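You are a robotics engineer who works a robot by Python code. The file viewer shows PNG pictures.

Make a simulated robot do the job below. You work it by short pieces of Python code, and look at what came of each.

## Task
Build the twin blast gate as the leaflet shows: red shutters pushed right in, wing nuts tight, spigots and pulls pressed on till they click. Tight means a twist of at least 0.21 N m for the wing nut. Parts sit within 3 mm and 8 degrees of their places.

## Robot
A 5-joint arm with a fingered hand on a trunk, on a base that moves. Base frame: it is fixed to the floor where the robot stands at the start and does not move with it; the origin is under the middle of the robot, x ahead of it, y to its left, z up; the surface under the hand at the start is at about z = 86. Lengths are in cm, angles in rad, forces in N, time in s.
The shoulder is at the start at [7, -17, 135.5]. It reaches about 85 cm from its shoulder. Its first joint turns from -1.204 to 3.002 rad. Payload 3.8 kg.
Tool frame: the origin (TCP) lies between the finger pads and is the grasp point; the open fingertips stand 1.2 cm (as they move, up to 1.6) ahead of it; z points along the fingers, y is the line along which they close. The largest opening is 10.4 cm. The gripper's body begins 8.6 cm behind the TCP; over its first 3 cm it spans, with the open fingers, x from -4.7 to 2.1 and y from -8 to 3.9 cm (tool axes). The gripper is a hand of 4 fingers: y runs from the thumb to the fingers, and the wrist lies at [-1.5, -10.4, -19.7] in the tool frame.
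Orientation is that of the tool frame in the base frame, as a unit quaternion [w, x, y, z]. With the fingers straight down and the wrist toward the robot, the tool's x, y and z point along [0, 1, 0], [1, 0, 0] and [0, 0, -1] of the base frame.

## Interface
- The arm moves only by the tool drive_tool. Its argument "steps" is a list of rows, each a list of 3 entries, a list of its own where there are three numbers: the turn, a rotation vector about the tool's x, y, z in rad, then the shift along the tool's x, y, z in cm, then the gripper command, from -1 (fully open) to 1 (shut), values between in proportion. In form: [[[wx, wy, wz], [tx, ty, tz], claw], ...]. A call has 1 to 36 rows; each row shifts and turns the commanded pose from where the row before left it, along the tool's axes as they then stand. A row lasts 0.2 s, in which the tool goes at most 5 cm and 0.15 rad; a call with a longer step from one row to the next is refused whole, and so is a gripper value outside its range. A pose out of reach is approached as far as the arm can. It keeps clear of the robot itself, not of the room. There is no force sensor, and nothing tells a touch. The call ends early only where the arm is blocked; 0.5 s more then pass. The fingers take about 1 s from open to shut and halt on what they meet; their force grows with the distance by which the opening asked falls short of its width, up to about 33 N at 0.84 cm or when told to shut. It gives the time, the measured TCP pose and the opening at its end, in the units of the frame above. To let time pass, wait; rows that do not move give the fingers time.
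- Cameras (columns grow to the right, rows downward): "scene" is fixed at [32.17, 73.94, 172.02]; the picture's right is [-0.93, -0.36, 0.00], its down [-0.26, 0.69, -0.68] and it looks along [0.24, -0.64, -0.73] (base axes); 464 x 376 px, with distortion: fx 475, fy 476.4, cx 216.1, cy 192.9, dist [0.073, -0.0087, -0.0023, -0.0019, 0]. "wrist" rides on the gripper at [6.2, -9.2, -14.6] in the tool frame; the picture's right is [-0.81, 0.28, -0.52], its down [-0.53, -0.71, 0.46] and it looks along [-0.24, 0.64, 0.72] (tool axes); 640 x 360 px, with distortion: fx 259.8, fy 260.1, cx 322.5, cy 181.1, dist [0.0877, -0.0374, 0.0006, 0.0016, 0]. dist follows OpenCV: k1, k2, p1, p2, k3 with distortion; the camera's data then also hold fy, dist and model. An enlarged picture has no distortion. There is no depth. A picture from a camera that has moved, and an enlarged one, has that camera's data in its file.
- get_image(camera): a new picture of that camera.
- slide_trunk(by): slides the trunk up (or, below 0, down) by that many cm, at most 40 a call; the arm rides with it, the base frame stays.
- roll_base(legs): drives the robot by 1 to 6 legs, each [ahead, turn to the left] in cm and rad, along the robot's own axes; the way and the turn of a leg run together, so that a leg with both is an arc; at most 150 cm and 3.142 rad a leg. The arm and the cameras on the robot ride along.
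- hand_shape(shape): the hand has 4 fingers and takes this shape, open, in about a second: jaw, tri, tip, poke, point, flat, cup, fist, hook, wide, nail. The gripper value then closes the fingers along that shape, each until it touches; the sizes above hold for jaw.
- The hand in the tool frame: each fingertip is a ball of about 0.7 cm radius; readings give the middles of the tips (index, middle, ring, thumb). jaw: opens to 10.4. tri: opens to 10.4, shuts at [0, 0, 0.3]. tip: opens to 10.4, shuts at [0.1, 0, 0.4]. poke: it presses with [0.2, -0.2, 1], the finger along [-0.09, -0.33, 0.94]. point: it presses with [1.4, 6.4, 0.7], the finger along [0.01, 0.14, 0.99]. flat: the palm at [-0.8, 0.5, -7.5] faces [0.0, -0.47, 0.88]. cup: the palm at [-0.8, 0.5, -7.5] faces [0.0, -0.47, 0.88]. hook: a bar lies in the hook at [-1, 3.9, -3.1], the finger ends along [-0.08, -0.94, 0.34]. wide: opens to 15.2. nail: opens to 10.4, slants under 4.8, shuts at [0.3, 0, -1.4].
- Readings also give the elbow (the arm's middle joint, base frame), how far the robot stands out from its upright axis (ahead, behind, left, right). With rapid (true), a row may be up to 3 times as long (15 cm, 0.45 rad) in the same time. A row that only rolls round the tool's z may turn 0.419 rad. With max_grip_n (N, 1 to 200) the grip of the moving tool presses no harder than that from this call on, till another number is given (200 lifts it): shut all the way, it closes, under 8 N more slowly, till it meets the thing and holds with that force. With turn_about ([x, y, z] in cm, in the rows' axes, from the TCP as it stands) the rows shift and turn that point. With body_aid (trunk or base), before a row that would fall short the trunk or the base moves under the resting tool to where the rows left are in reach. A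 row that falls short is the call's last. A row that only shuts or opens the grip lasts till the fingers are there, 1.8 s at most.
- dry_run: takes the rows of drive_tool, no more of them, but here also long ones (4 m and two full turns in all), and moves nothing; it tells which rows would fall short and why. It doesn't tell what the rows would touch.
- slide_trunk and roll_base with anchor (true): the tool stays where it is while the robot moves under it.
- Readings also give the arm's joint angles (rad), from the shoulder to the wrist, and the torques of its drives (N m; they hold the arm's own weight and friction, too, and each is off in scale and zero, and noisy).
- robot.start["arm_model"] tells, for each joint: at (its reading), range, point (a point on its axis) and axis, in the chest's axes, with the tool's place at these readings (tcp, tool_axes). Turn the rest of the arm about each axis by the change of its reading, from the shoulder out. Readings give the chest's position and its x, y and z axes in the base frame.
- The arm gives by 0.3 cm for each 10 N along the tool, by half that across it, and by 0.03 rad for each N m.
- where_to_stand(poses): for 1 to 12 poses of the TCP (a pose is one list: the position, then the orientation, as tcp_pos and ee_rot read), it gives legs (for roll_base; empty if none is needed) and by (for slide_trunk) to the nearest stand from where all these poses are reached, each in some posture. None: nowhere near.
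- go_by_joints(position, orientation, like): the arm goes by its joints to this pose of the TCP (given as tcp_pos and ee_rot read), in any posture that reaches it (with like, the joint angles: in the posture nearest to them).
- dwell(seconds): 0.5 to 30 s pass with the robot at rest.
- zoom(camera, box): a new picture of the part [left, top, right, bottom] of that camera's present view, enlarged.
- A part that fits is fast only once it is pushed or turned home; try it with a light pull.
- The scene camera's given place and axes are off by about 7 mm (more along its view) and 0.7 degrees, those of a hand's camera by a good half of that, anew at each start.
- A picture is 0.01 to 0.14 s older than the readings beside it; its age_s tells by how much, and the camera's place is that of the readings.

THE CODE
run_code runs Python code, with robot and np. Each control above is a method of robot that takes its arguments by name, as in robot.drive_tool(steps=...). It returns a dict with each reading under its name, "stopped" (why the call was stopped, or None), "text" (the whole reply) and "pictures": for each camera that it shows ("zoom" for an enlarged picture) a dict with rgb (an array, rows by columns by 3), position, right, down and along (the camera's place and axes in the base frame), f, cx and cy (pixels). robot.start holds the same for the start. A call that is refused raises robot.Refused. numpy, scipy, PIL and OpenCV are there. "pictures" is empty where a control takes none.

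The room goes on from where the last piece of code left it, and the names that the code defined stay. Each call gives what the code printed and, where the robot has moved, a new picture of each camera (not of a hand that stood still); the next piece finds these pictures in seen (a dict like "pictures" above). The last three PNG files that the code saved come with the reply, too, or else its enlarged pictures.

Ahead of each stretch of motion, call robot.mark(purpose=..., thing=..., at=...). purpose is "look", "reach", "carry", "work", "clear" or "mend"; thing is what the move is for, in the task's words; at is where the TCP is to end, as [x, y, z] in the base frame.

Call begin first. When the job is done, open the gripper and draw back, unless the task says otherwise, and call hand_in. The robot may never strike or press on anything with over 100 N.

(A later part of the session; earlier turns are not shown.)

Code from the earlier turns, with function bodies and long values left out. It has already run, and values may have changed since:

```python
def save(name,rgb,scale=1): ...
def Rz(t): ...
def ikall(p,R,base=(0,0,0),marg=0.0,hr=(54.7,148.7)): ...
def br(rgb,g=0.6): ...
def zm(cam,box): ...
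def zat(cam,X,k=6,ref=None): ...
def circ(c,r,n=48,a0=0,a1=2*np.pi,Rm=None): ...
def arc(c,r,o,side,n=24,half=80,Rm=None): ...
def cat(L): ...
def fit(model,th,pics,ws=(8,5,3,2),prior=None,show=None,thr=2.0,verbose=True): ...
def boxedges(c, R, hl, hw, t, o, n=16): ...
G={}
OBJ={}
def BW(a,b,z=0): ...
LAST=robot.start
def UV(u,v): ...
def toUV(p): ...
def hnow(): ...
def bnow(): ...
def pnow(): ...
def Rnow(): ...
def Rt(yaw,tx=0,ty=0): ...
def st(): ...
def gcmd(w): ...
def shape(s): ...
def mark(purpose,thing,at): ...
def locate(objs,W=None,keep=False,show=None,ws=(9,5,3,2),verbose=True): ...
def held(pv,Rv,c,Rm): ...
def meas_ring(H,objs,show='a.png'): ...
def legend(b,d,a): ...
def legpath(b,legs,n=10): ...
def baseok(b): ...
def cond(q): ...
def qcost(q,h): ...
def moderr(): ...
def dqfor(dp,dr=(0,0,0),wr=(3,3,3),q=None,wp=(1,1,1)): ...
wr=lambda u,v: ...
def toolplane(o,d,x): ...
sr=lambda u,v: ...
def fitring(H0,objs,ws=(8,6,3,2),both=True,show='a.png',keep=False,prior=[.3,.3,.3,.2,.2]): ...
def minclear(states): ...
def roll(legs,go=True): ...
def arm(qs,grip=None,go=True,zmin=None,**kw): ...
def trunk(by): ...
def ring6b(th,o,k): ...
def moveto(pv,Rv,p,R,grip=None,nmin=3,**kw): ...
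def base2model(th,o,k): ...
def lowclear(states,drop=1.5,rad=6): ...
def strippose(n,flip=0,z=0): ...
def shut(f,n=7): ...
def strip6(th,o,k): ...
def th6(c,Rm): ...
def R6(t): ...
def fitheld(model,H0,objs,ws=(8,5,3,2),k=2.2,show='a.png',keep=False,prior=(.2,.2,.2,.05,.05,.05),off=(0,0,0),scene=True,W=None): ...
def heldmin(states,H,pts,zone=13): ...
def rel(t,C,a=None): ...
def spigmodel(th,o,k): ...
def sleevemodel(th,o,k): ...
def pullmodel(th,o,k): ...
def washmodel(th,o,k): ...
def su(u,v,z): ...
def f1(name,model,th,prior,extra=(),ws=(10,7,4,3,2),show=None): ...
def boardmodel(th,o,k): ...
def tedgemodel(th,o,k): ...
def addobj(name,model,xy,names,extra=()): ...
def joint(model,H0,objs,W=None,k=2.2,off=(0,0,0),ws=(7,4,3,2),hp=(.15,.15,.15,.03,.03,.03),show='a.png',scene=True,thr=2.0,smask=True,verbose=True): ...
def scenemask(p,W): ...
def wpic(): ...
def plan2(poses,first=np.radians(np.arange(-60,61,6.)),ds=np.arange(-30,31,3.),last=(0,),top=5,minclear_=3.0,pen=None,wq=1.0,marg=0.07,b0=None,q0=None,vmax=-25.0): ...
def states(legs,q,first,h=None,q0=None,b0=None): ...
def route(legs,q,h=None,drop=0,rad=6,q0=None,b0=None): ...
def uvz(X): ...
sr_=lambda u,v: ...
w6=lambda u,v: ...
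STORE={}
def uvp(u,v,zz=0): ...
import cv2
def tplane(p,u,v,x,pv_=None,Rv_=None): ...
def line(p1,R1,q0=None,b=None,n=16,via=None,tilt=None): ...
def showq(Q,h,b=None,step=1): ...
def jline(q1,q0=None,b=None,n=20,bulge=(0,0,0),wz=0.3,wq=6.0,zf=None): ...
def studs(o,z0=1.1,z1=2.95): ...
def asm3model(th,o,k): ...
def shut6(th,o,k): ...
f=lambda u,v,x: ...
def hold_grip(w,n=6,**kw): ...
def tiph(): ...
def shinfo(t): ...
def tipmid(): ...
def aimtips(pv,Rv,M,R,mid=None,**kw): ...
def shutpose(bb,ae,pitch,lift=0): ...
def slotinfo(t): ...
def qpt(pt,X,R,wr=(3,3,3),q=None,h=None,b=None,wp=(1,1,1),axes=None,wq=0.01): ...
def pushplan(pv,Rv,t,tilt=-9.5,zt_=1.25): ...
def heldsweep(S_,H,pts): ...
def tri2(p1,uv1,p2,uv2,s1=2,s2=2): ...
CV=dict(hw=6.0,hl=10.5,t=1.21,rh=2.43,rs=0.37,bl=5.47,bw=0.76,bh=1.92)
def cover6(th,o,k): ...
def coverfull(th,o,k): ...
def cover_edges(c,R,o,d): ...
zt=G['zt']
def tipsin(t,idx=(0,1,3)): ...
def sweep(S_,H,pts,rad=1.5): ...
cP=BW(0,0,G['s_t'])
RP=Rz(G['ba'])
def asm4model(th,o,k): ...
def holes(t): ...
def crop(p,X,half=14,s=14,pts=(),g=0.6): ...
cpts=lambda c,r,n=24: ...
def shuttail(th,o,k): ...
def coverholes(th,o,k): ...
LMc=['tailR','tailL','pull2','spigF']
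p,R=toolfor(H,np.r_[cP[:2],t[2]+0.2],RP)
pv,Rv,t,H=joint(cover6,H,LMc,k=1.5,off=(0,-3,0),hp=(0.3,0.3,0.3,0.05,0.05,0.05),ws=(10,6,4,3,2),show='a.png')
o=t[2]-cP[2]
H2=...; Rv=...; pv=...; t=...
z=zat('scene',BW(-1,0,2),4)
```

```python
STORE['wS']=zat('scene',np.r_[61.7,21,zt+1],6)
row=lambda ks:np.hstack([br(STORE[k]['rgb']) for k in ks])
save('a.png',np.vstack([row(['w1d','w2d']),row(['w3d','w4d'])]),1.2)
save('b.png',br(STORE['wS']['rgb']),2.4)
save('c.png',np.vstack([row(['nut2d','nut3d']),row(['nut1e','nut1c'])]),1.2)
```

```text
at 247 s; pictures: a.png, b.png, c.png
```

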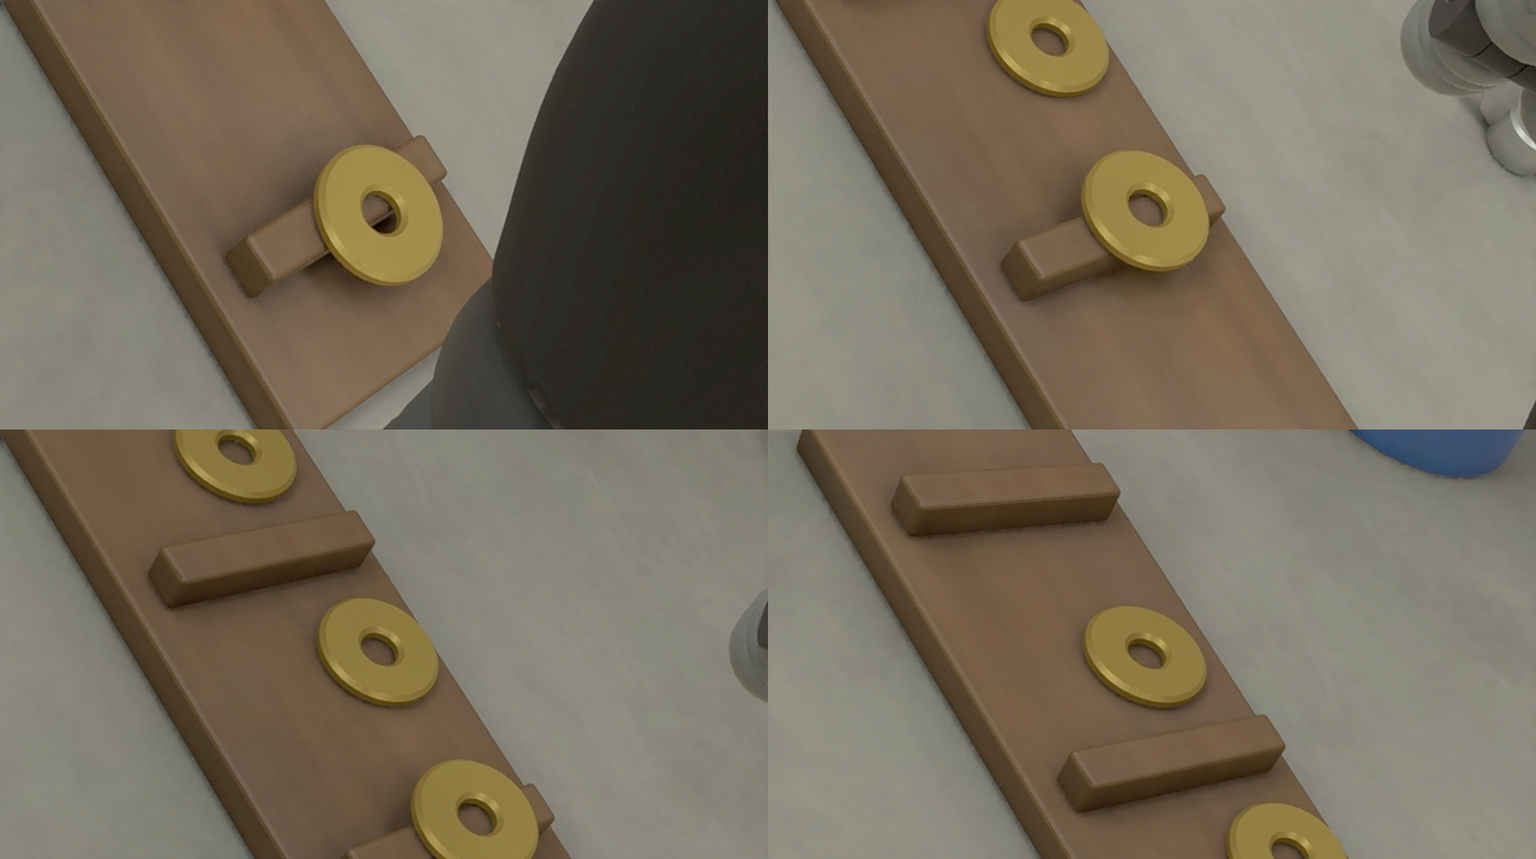

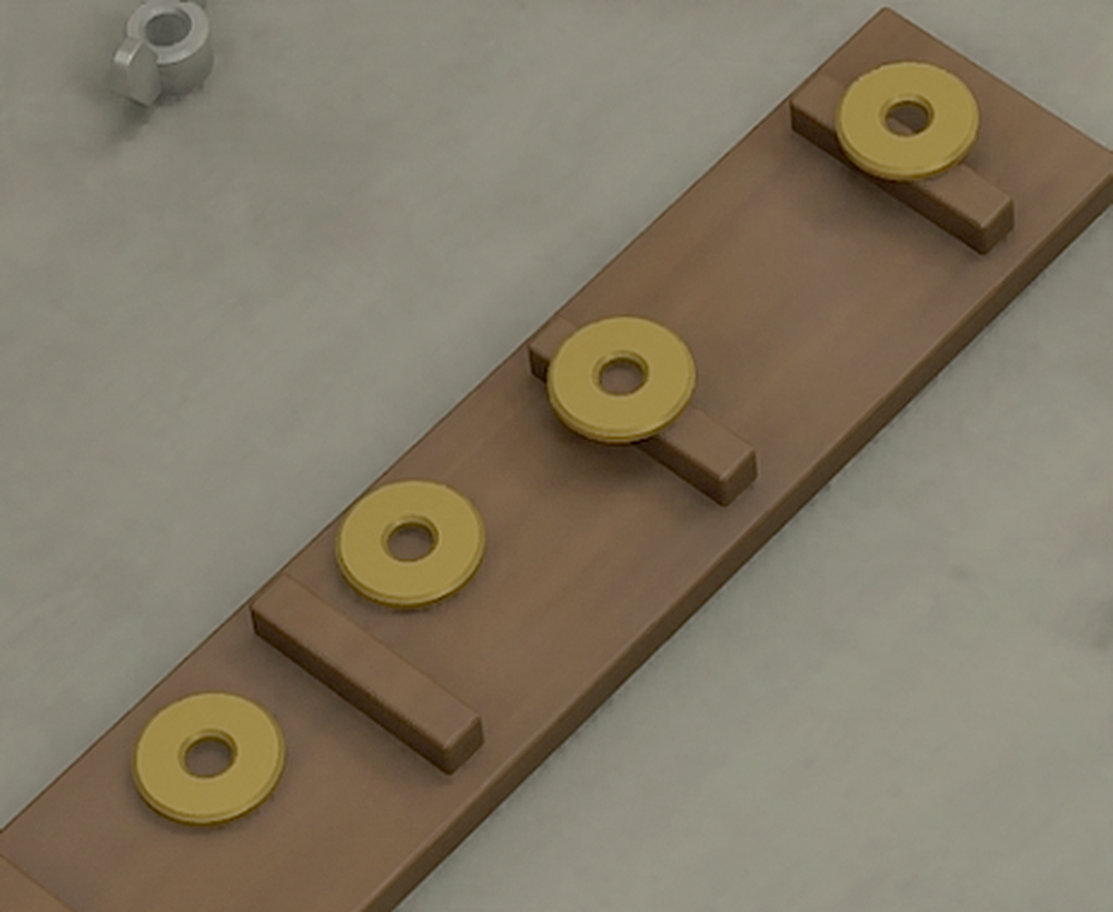

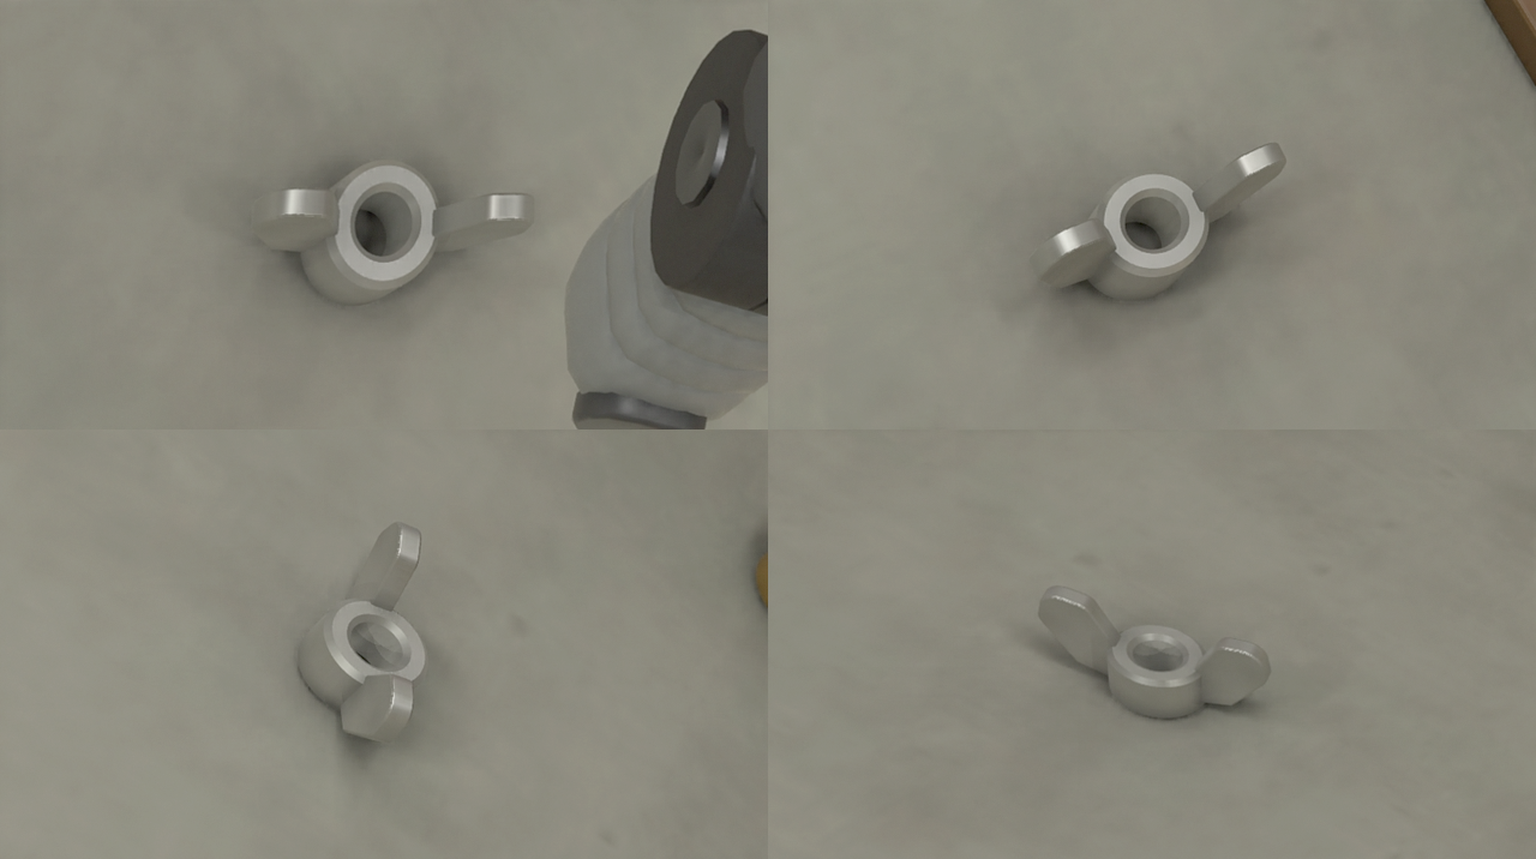

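```python
P0=robot.start['pictures'];print(P0.keys(),robot.start['text'][:1500] if 'text' in robot.start else '')
save('a.png',br(P0['scene']['rgb']),3);save('b.png',br(P0['wrist']['rgb']),2)
import os,glob
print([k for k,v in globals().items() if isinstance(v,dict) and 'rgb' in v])
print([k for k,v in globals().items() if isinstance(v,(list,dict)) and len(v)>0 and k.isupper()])
fs=sorted(glob.glob('*.png'));print(len(fs),fs[:10],os.getcwd())
```

```text
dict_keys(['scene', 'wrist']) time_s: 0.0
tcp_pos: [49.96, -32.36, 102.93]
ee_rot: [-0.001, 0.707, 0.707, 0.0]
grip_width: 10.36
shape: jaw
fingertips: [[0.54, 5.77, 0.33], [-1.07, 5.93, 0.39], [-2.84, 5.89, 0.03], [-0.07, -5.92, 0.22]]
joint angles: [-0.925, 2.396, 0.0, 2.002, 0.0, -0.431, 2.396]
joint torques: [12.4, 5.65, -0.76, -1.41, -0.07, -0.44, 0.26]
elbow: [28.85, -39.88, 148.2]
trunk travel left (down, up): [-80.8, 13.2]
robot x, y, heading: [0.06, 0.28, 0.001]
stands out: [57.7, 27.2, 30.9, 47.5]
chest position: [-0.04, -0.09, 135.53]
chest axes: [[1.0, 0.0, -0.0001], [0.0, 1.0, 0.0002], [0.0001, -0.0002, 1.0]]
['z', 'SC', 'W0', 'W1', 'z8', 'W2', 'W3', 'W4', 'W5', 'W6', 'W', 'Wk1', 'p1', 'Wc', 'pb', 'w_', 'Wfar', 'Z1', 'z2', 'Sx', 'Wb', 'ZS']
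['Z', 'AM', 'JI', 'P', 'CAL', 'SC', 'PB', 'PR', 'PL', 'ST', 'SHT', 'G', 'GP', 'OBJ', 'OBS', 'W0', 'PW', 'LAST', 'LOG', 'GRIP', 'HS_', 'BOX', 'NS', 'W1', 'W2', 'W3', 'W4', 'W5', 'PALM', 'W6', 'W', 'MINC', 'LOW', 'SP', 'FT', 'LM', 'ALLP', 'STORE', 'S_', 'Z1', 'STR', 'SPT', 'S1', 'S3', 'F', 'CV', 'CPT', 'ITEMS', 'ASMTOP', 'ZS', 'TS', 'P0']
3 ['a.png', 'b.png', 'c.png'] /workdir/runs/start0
at 247 s; pictures: a.png, b.png
```

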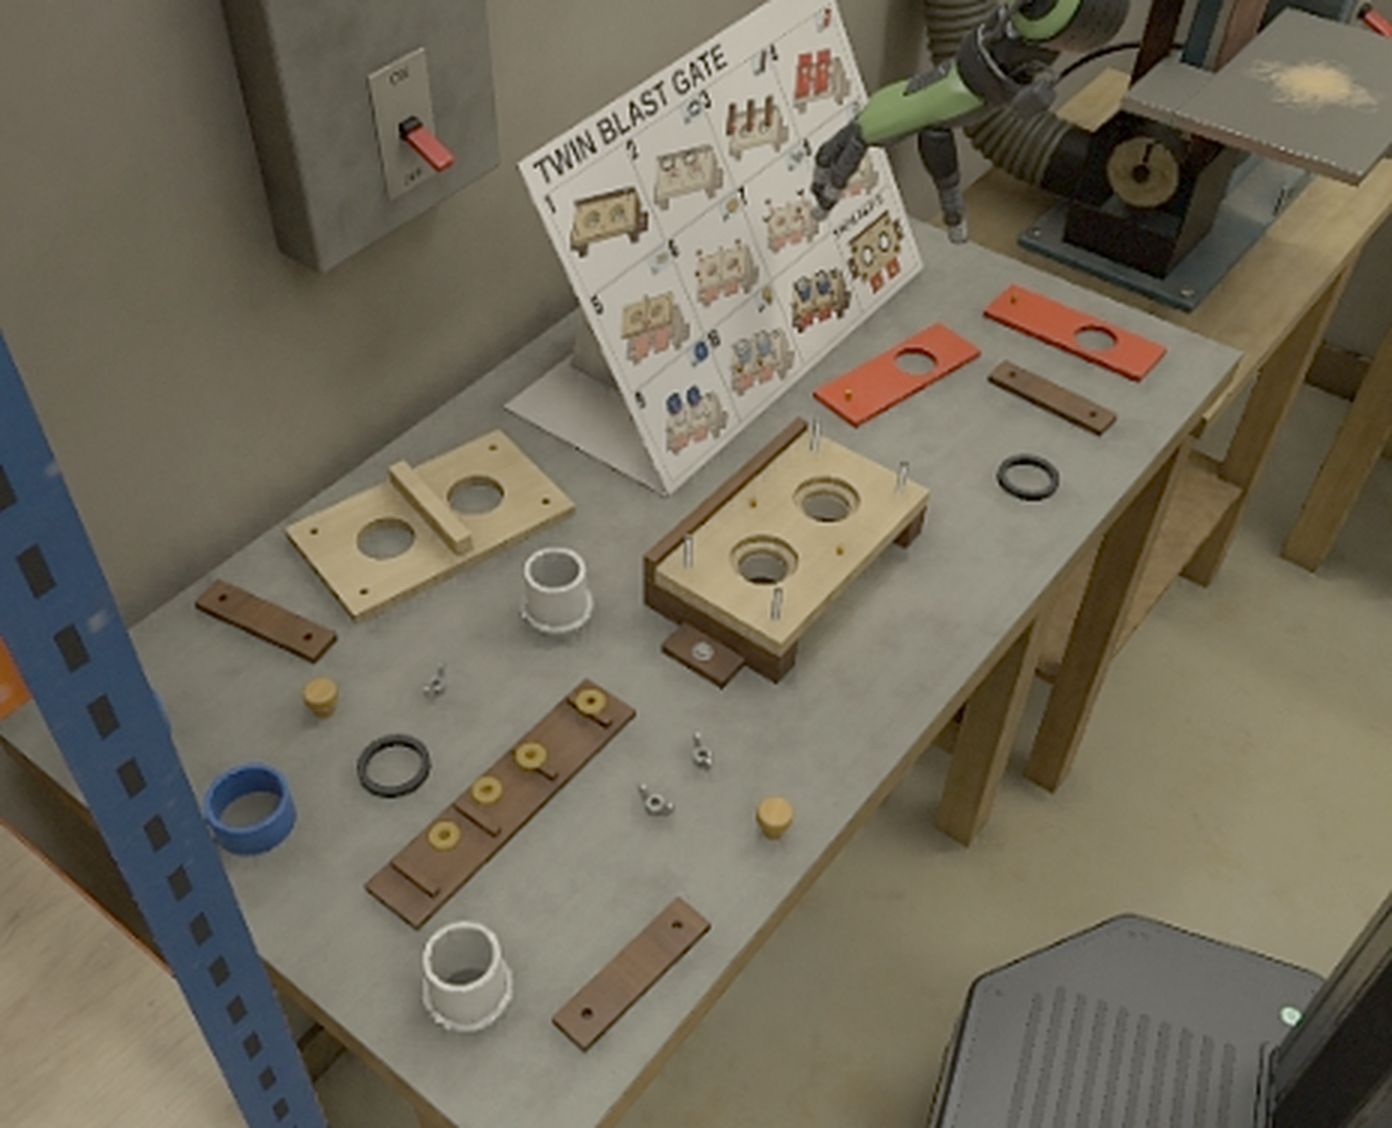

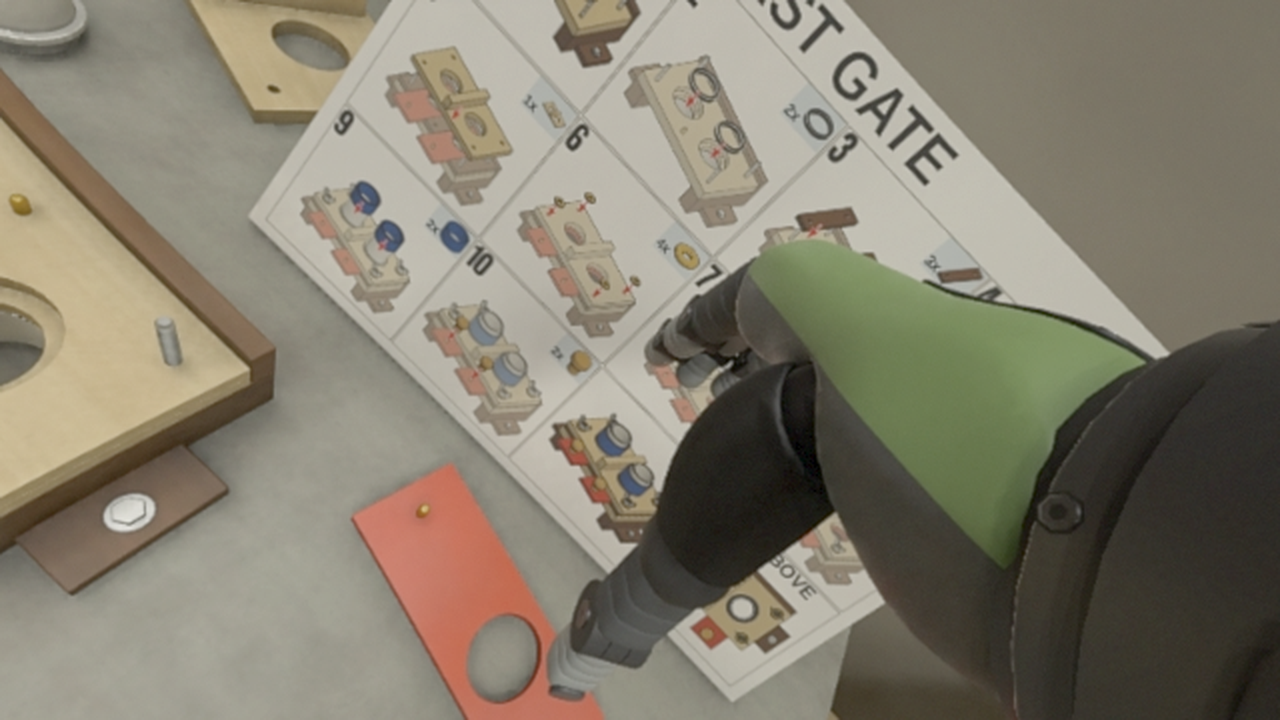

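```python
def tile(box,g=0.5): return br(zm('scene',box)['rgb'],g)
T=[tile([0,235,58,282]),tile([30,290,88,337]),tile([70,325,128,372]),tile([125,295,183,342]),tile([165,95,223,142]),tile([225,185,305,250])]
T=[cv2.resize(x,(464,376)) for x in T]
save('a.png',np.vstack([np.hstack(T[:3]),np.hstack(T[3:])]))
T=[tile([190,282,306,376]),tile([260,220,376,314]),tile([348,200,464,294]),tile([348,120,464,214]),tile([0,282,116,376]),tile([330,50,446,144])]
T=[cv2.resize(x,(464,376)) for x in T]
save('b.png',np.vstack([np.hstack(T[:3]),np.hstack(T[3:])]))
```

```text
at 247 s; pictures: a.png, b.png
```

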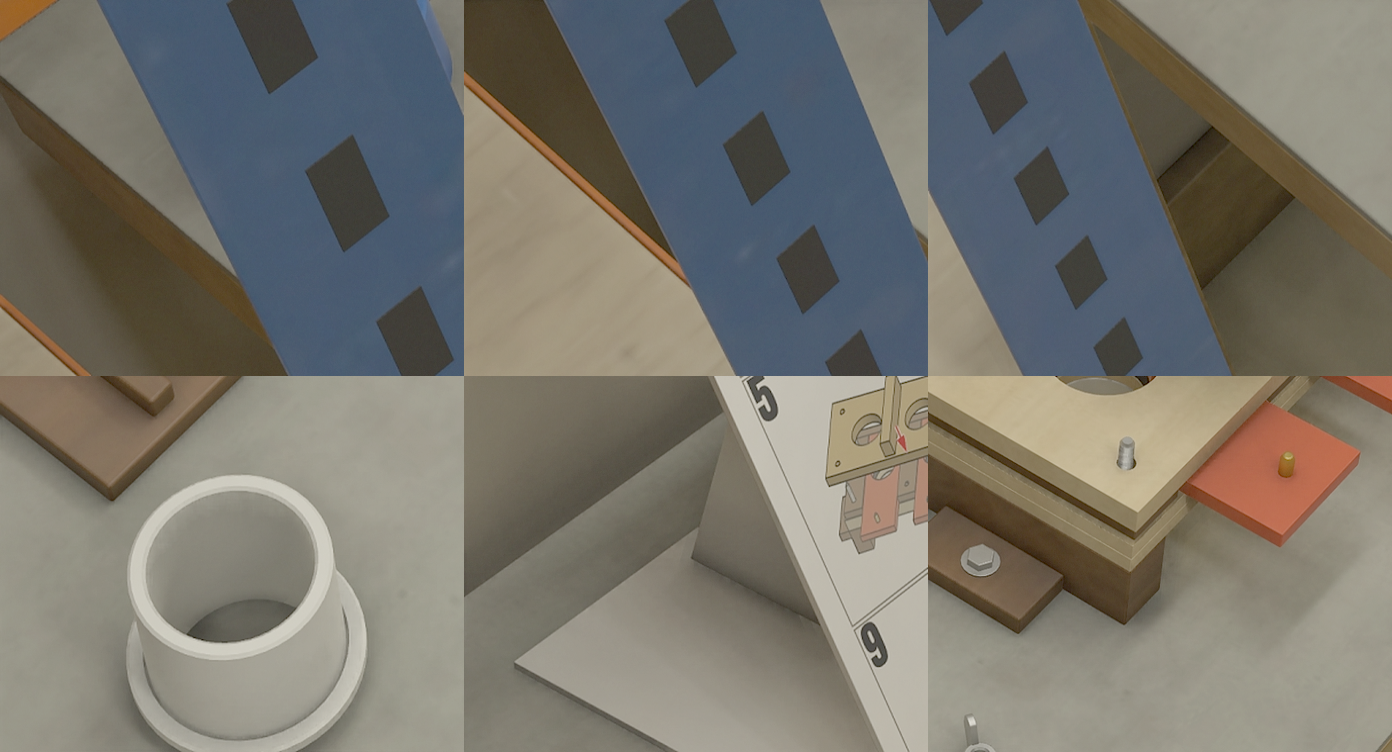

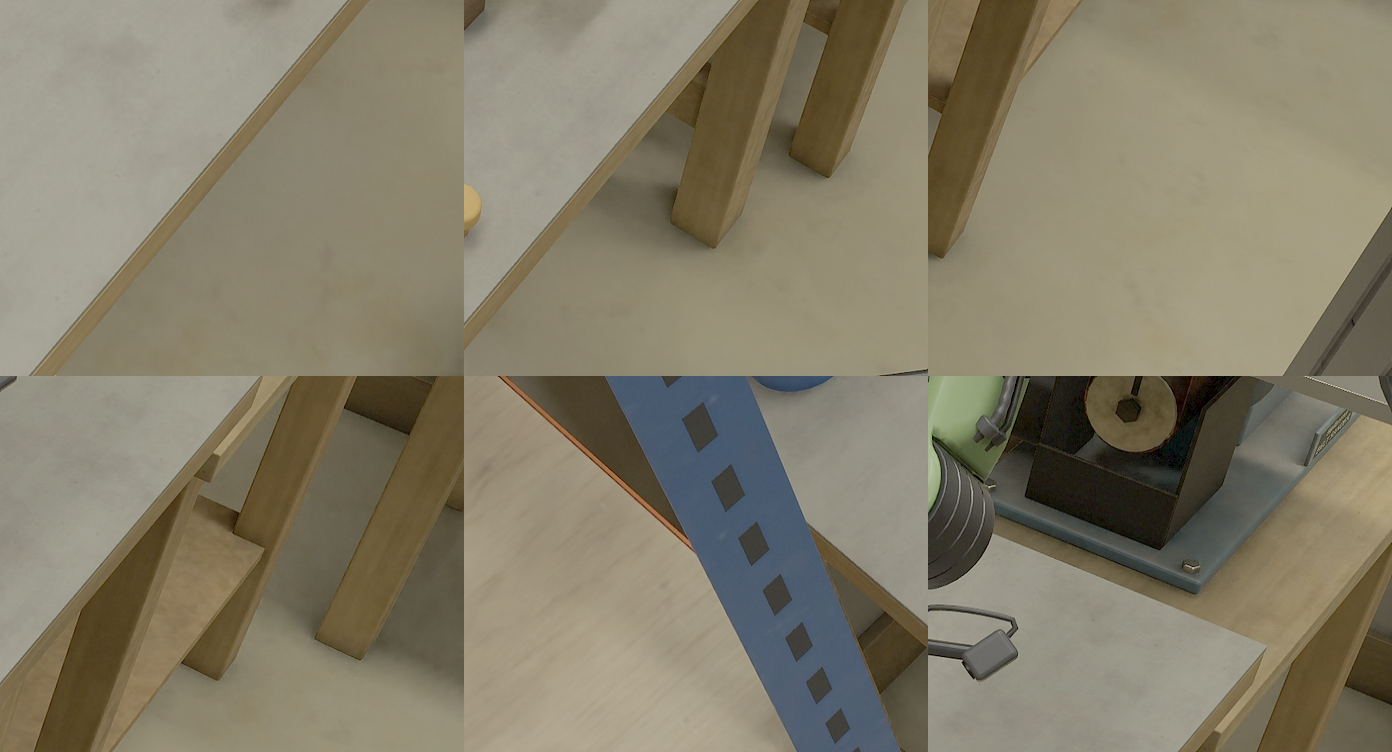

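```python
wS=STORE['wS']
ini={'w1':((908,116),'w1d',(383,211)),'w2':((623,375),'w2d',(1148-768,207)),'w3':((410,538),'w3d',(380,648-430)),'w4':((210,754),'w4d',(1147-768,652-430))}
WP={}
for k,(a,nm,b) in ini.items():
    WP[k]=tri2(wS,a,STORE[nm],b,2.4,1.2);print(k,WP[k].round(2),'z %.2f'%(WP[k][2]-zt),toUV(WP[k]).round(2))
# rib corners: (scene, wrist w3d) for rib 3
for a,b in(((450,748),(181,583-430)),((481,718),(166,548-430)),((251,603),(374,539-430)),((287,573),(357,511-430))):
    X=tri2(wS,a,STORE['w3d'],b,2.4,1.2);print(toUV(X).round(2),round(X[2]-zt,2))
def washfull(th,o,k):
    c=np.array(th[:3]);ro,ri,t_,ch=th[3:7]
    return cat([circ(c,ri+ch*0.6,28),arc(c-[0,0,ch],ro,o,'far',24,80),arc(c-[0,0,t_-ch],ro,o,'near',24,70)])
for k,(a,nm,b) in ini.items():
    out=fit(washfull,np.r_[WP[k],1.08,0.33,0.26,0.06],[zat('scene',WP[k],6),STORE[nm]],ws=(5,3,2),prior=[.2,.2,.2,.1,.1,.1,.001],show='a.png' if k=='w3' else None)
```

```text
w1 [58.98 13.75 87.72] z 1.84 [33.09 20.14]
w2 [61.09 19.8  87.72] z 1.84 [39.5  20.27]
w3 [63.09 23.16 86.94] z 1.06 [43.31 21.14]
w4 [64.18 27.59 86.96] z 1.08 [47.86 20.81]
[45.49 18.36] 0.87
[45.42 17.63] 2.15
[45.52 22.34] 0.97
[45.41 21.45] 2.2
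fit [59.016 13.737 87.654  1.127  0.311  0.156  0.06 ] n 150 med 0.39 inl 0.81
fit [61.137 19.8   87.663  1.121  0.313  0.164  0.06 ] n 151 med 0.4 inl 0.77
fit [63.101 23.155 86.877  1.113  0.311  0.043  0.06 ] n 151 med 0.25 inl 0.83
fit [64.225 27.587 86.885  1.105  0.31   0.055  0.06 ] n 152 med 0.26 inl 0.8
at 247 s; pictures: a.png
```

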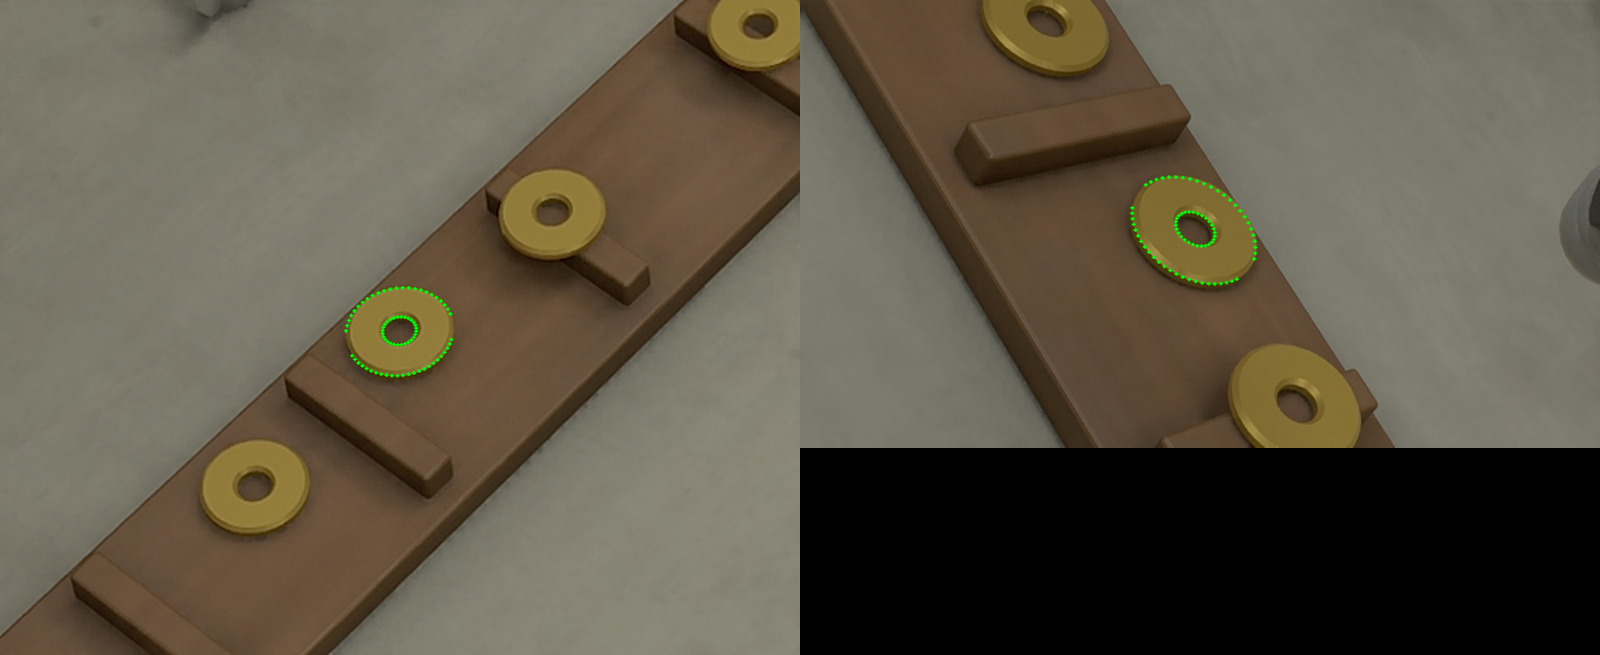

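```python
WA=dict(ro=1.115,ri=0.33,t=0.32)
WB={'w1':np.r_[59.0,13.745,zt+1.52],'w2':np.r_[61.115,19.8,zt+1.52],'w3':np.r_[63.095,23.158,zt+0.742],'w4':np.r_[64.2,27.59,zt+0.742]}
ZC=G['s_t']+CV['t']
STUD={'FL':(-4.2,8.707),'FR':(-4.2,-8.707),'BL':(4.2,8.707),'BR':(4.2,-8.707)}
def table(items,b0,hds):
    for nm,p_,R_ in items:
        s='%-8s'%nm
        for hd in hds:
            b=np.r_[b0[:2],np.radians(hd)];o=sorted(ikall(p_,R_,b,marg=0.08,hr=(100,144)),key=lambda x:qcost(*x))
            s+=' %4.0f/%.1f'%(o[0][1],cond(o[0][0])[0]) if o else '        -'
        print(s)
items=[(k+' 72',WB[k]+[0,0,-1.3],Rt(72)) for k in('w1','w2')]+[(k+' -18',WB[k]+[0,0,-0.5],Rt(-18)) for k in('w3','w4')]
items+=[(k+' %d'%y,BW(*STUD[k],ZC),Rt(y)) for y in(72,30,-18) for k in STUD]
hds=range(10,85,6)
for b0 in(bnow(),UV(14,-28)):
    print(' '*8+''.join('%9d'%h for h in hds));table(items,b0,hds)
```

```text
10       16       22       28       34       40       46       52       58       64       70       76       82
w1 72           -        -        -        -        -  103/2.8  114/1.3  121/1.0  126/0.8  130/0.8  134/0.7  137/0.7  141/0.6
w2 72           -        -        -        -        -        -  103/2.5  114/1.3  120/1.0  125/0.8  129/0.8  133/0.7  136/0.7
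w3 -18          -        -        -        -        -        -        -        -        -  124/2.5  136/1.2  144/0.8        -
w4 -18          -        -        -        -        -        -        -        -        -        -  128/2.1  139/1.2        -
FL 72           -        -        -  112/2.8  123/1.0  129/0.8  134/0.7  138/0.7  142/0.7        -        -        -        -
FR 72     118/1.9  127/1.0  132/0.8  136/0.6  140/0.6        -        -        -        -        -        -        -        -
BL 72           -        -        -  110/3.2  122/1.3  129/1.0  134/0.8  138/0.7  142/0.7        -        -        -        -
BR 72           -  122/1.5  129/1.0  134/0.8  138/0.7  141/0.6  144/0.5        -        -        -        -        -        -
FL 30     134/5.3        -        -        -        -  129/0.3  131/0.6  134/0.9        -        -        -        -        -
FR 30           -  126/0.9  130/0.9  135/0.9  141/1.2        -        -        -        -        -        -        -        -
BL 30           -        -        -        -  128/0.2  131/0.3  134/0.4  137/0.6  142/1.1        -        -        -        -
BR 30     119/1.0  125/0.7  130/0.6  134/0.7  139/0.8  144/1.0        -        -        -        -        -        -        -
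FL -18          -        -        -        -        -        -        -  134/1.8  139/1.4  143/1.2        -        -        -
FR -18          -        -        -  134/1.6  136/1.2  137/0.9        -        -        -        -        -        -        -
BL -18          -        -        -        -        -  130/2.7  139/1.6        -        -        -        -        -        -
BR -18          -  134/3.0  140/2.0  144/1.5        -        -        -        -        -        -        -        -        -
               10       16       22       28       34       40       46       52       58       64       70       76       82
w1 72           -        -        -        -  114/1.2  121/0.9  126/0.8  130/0.7  134/0.7  138/0.7  142/0.6        -        -
w2 72           -        -        -        -        -  113/1.2  120/0.9  125/0.8  130/0.7  134/0.7  138/0.7  142/0.7        -
w3 -18          -        -        -        -        -        -        -        -  125/2.2  134/1.4  140/1.1        -        -
w4 -18          -        -        -        -        -        -        -        -        -  128/1.8  137/1.2  143/0.9        -
FL 72           -  117/2.6  125/1.2  131/0.9  135/0.7  139/0.6  142/0.6        -        -        -        -        -        -
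FR 72     135/0.6        -        -        -        -        -        -        -        -        -        -        -        -
BL 72           -  114/2.7  125/1.1  131/0.8  135/0.7  139/0.6  142/0.6        -        -        -        -        -        -
BR 72     131/0.9  135/0.7  139/0.6        -        -        -        -        -        -        -        -        -        -
FL 30           -        -        -        -        -  140/3.3        -        -        -        -        -        -        -
FR 30     134/0.9  139/0.8  144/0.9        -        -        -        -        -        -        -        -        -        -
BL 30           -        -  125/0.7  129/0.7  133/0.7  138/1.1        -        -        -        -        -        -        -
BR 30     132/0.7  136/0.7  141/0.8        -        -        -        -        -        -        -        -        -        -
FL -18          -        -        -        -        -        -        -        -        -        -        -        -        -
FR -18    135/1.5        -        -        -        -        -        -        -        -        -        -        -        -
BL -18          -        -        -  128/2.9  135/1.8  139/1.3  141/1.1  142/1.0  142/1.0        -        -        -        -
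BR -18          -        -        -        -        -        -        -        -        -        -        -        -        -
at 247 s; pictures: none, as the robot has not moved
```

```python
mark('clear','cover plate',pnow()+[0,0,4])
hold_grip(4.0,3);trunk(4.0);st()
pv,Rv,t,_=joint(cover6,held(pnow(),Rnow(),cP,RP),LMc,k=1.5,off=(0,-3,0),hp=(0.3,0.3,0.3,0.02,0.02,0.02),ws=(14,10,6,4,3,2),show='a.png');print(rel(t,cP))
tCov=t.copy()
TN=np.array([0.25,0,-1.45])
M=WB['w1']+[0,0,0.2];pW=M-Rt(72)@TN
b1=bnow().copy();b1[2]=np.radians(58);(q1,h1),=ikall(pW,Rt(72),b1,marg=0.05);legs=[(0,b1[2]-bnow()[2])]
route(legs,q1);Q=jline(q1,b=b1);showq(Q,hnow(),b1,4)
```

```text
t 249.4 tcp [49.29 -5.6  98.65] ypr [ 73.674  -1.611 -21.794] w 4.06 q [-0.777  1.824  2.29  -0.482  1.016] h 132.53 base [-1.17   1.12  29.064] moderr [ 0.067  0.02  -0.061] [-0.001  0.    -0.001] tq [ 7.4   8.69  1.65 -0.03  0.3 ]
hand [49.079 -5.695 98.598] [ 73.709  -1.697 -21.838] adj [-0.292 -0.65   1.044 -0.181 -0.055 -0.038] | hold [ 2.431 -0.33   6.452] moved [-0.105  0.116  0.005] [ 0.197 -0.077 -0.004]
  fit [('tailR', 86, 0.38), ('tailL', 86, 0.36), ('pull2', 59, 0.51), ('spigF', 126, 0.36)] [(256, 0.23), (254, 0.25)]
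('off(a,b,z)', array([-0.07 , -0.027, -0.014]), 'tilt', array([-0.095, -0.122]), 'yaw', np.float64(-0.04))
roll first: 18.7 lever (4.5, 'asm') | arm first: 2.0 leaflet (-1.0, 'asm') | z end 93.2
[34.7  6.9] z 12.3 [101.  -2. -21.] [-0.79  1.82  2.26 -0.46  1.05] 25.3 swbox
[34.4  9.7] z 10.4 [ 95.  -2. -16.] [-0.82  1.82  2.15 -0.37  1.17] 25.2 swbox
[34.1 12.6] z 9.0 [ 88.  -2. -11.] [-0.85  1.82  2.03 -0.27  1.29] 25.2 swbox
[33.8 15.4] z 8.0 [82. -1. -7.] [-0.87  1.81  1.92 -0.17  1.41] 23.4 leaflet
[33.4 18.3] z 7.5 [76. -1. -3.] [-0.89  1.82  1.8  -0.07  1.54] 20.8 leaflet
at 249 s; pictures: scene, wrist, a.png
```

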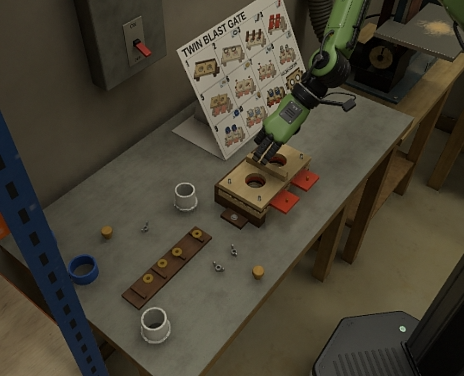

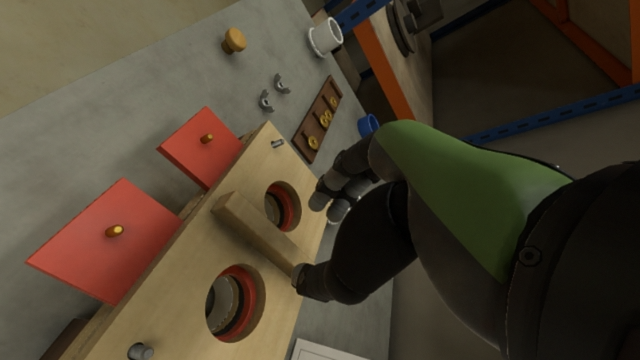

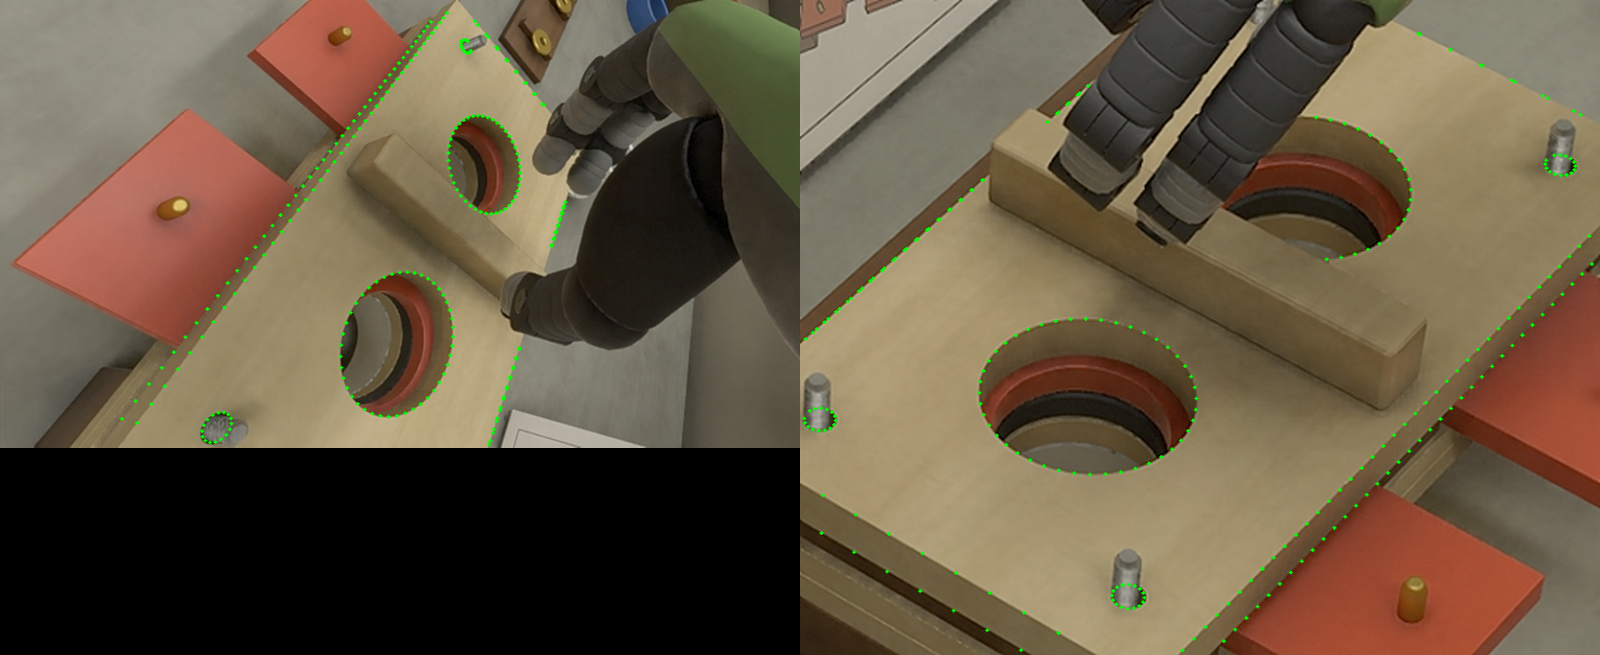

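```python
def wash6(th,o,k):
    c=np.array(th[:3]);R=R6(th)
    return cat([circ(c+R@[0,0,0.21],1.11,56,Rm=R),circ(c+R@[0,0,0.255],0.348,20,Rm=R)])
for k in WB: OBJ[k]=((lambda kk:(lambda th,o,k_:wash6(np.r_[WB[kk],0,0,0],o,k_)))(k),['boardx','boardy','zt'])
tCov=np.r_[tCov[:2],cP[2],0,0,tCov[5]]
def asm5model(th,o,k):
    top=tCov[:3]+[0,0,CV['t']];R=Rz(tCov[5])
    L=boxedges(top,R@Rz(np.pi/2),CV['hl'],CV['hw'],CV['t'],o,n=22)+[circ(top+R@[0,s*4.354,0],CV['rh'],44) for s in(1,-1)]
    return cat(L)
OBJ['asm5']=(asm5model,['bx','by','bz'])
mark('reach','washer',pW)
roll(legs);shape('nail')
(q1,h1),=ikall(pW,Rt(72),bnow(),marg=0.05);arm(jline(q1),grip=gcmd(3.0));st();print(LAST['fingertips'])
pv,Rv=locate(['board','w1','w2','spigF'],show='a.png');T=tipsin(np.r_[WB['w1'],0,0,G['ba']],(0,3))
```

```text
t 254.4 tcp [59.09 13.59 93.22] ypr [72.168 -0.018 -0.113] w 2.99 q [-0.902  1.826  1.723  0.     1.627] h 132.57 base [-1.19   1.15  57.887] moderr [-0.083 -0.065 -0.063] [ 0.001 -0.     0.   ] tq [ 7.19  9.13 -0.55 -0.08  0.2 ]
[[0.15, 2.25, -1.3], [-0.74, -0.35, -4.69], [-2.5, -0.72, -5.52], [0.21, -2.32, -1.5]]
vis [59.1   13.6   93.228] [72.217  0.081 -0.036] adj [ 0.181 -1.027  0.556  0.109  0.023  0.018] n [('board', 148), ('w1', 75), ('w2', 76), ('spigF', 126)] med 0.34 inl 0.92
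tips in part frame [[-0.02, 2.14, 7.12], [-0.06, -2.43, 7.33]]
at 254 s; pictures: scene, wrist, a.png
```

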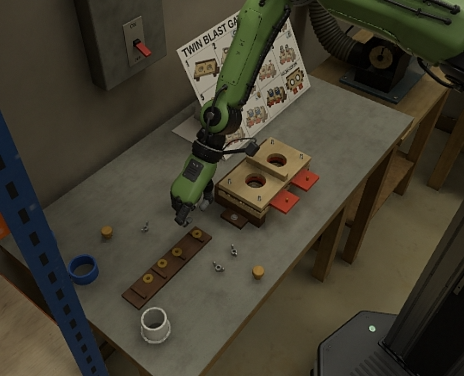

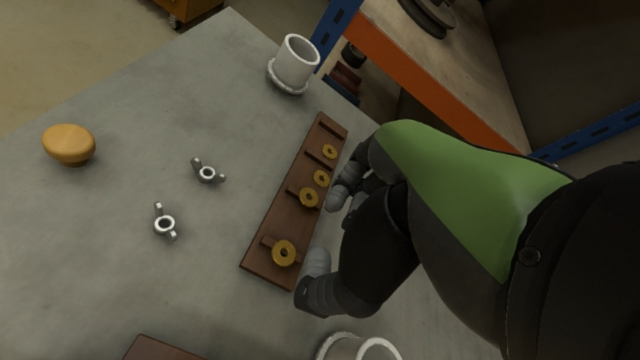

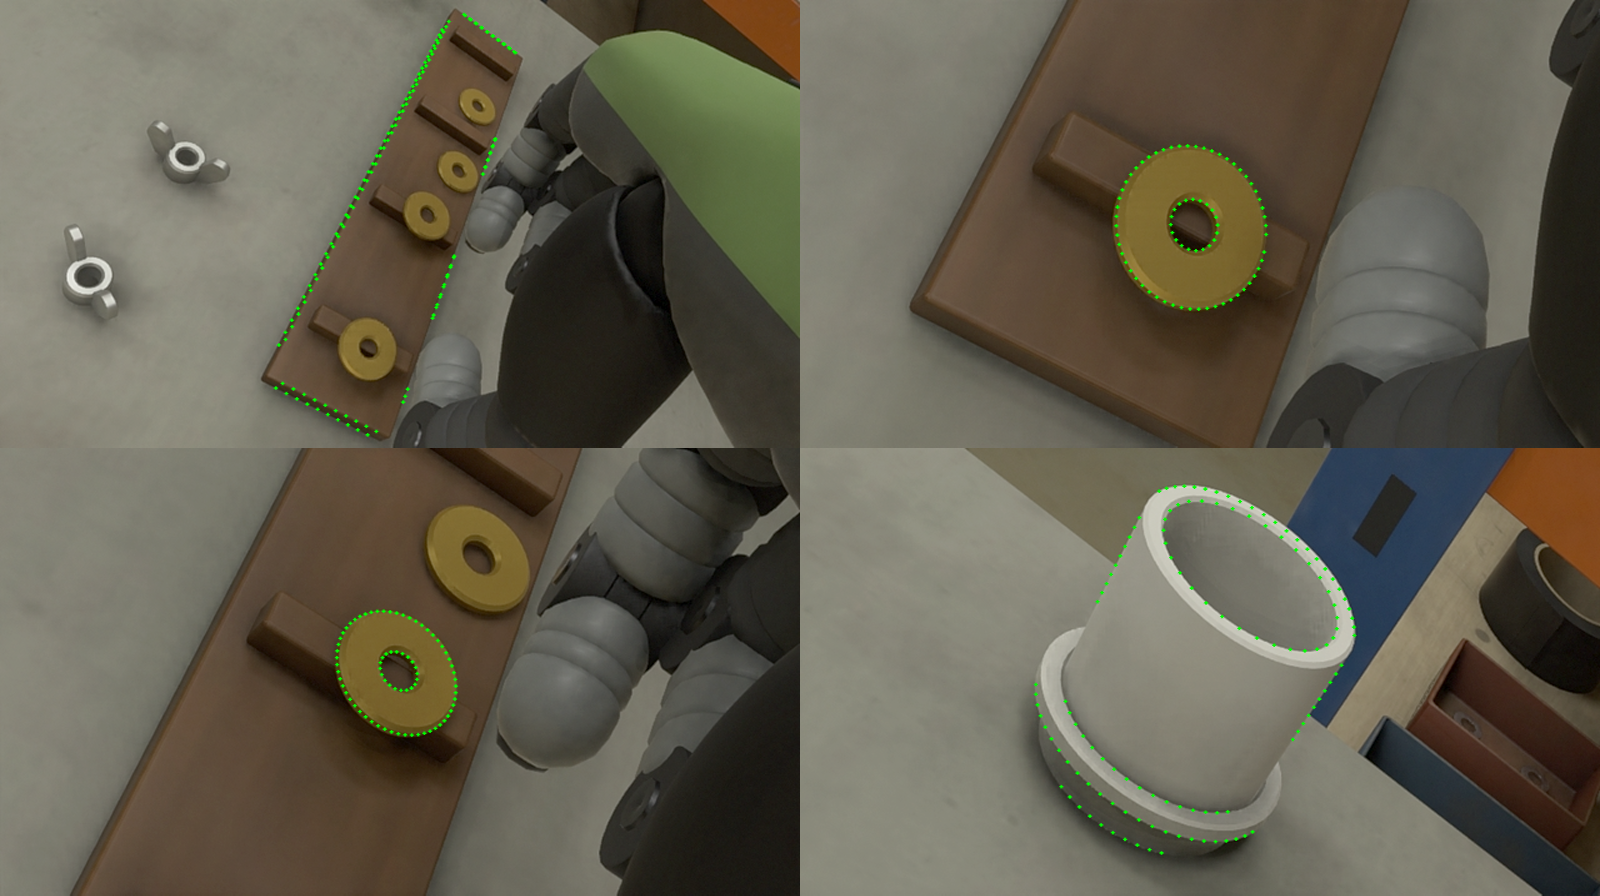

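```python
Rw=Rt(72);tgt=WB['w1']+[0,0,0.17]-Rw@np.array([0.27,-0.18,-1.43])
dz=moveto(pv,Rv,tgt,Rw,nmin=2);print(dz)
trunk(dz);st();print(LAST['fingertips'])
pv,Rv=locate(['board','w1','w2','spigF'],show='a.png');T=tipsin(np.r_[WB['w1'],0,0,G['ba']],(0,3))
z=zat('scene',WB['w1'],6);save('b.png',br(z['rgb']),2)
```

```text
-7.33870476857129
t 256.5 tcp [59.41 14.02 86.1 ] ypr [71.697 -0.131 -0.095] w 3.0 q [-0.899  1.836  1.719  0.     1.644] h 125.11 base [-1.28   1.19  57.887] moderr [ 0.039  0.04  -0.03 ] [ 0.002 -0.    -0.   ] tq [ 6.96  8.23 -0.81  0.04  0.17]
[[0.21, 2.18, -1.47], [-0.74, -0.35, -4.69], [-2.5, -0.72, -5.52], [0.21, -2.32, -1.5]]
vis [59.375 13.919 86.156] [71.767 -0.002 -0.118] adj [-0.454 -2.106  2.002 -0.14  -0.049 -0.03 ] n [('board', 129), ('w1', 46), ('w2', 11), ('spigF', 69)] med 0.29 inl 0.93
tips in part frame [[0.1, 2.46, 0.23], [0.08, -2.04, 0.25]]
at 256 s; pictures: scene, wrist, a.png, b.png
```

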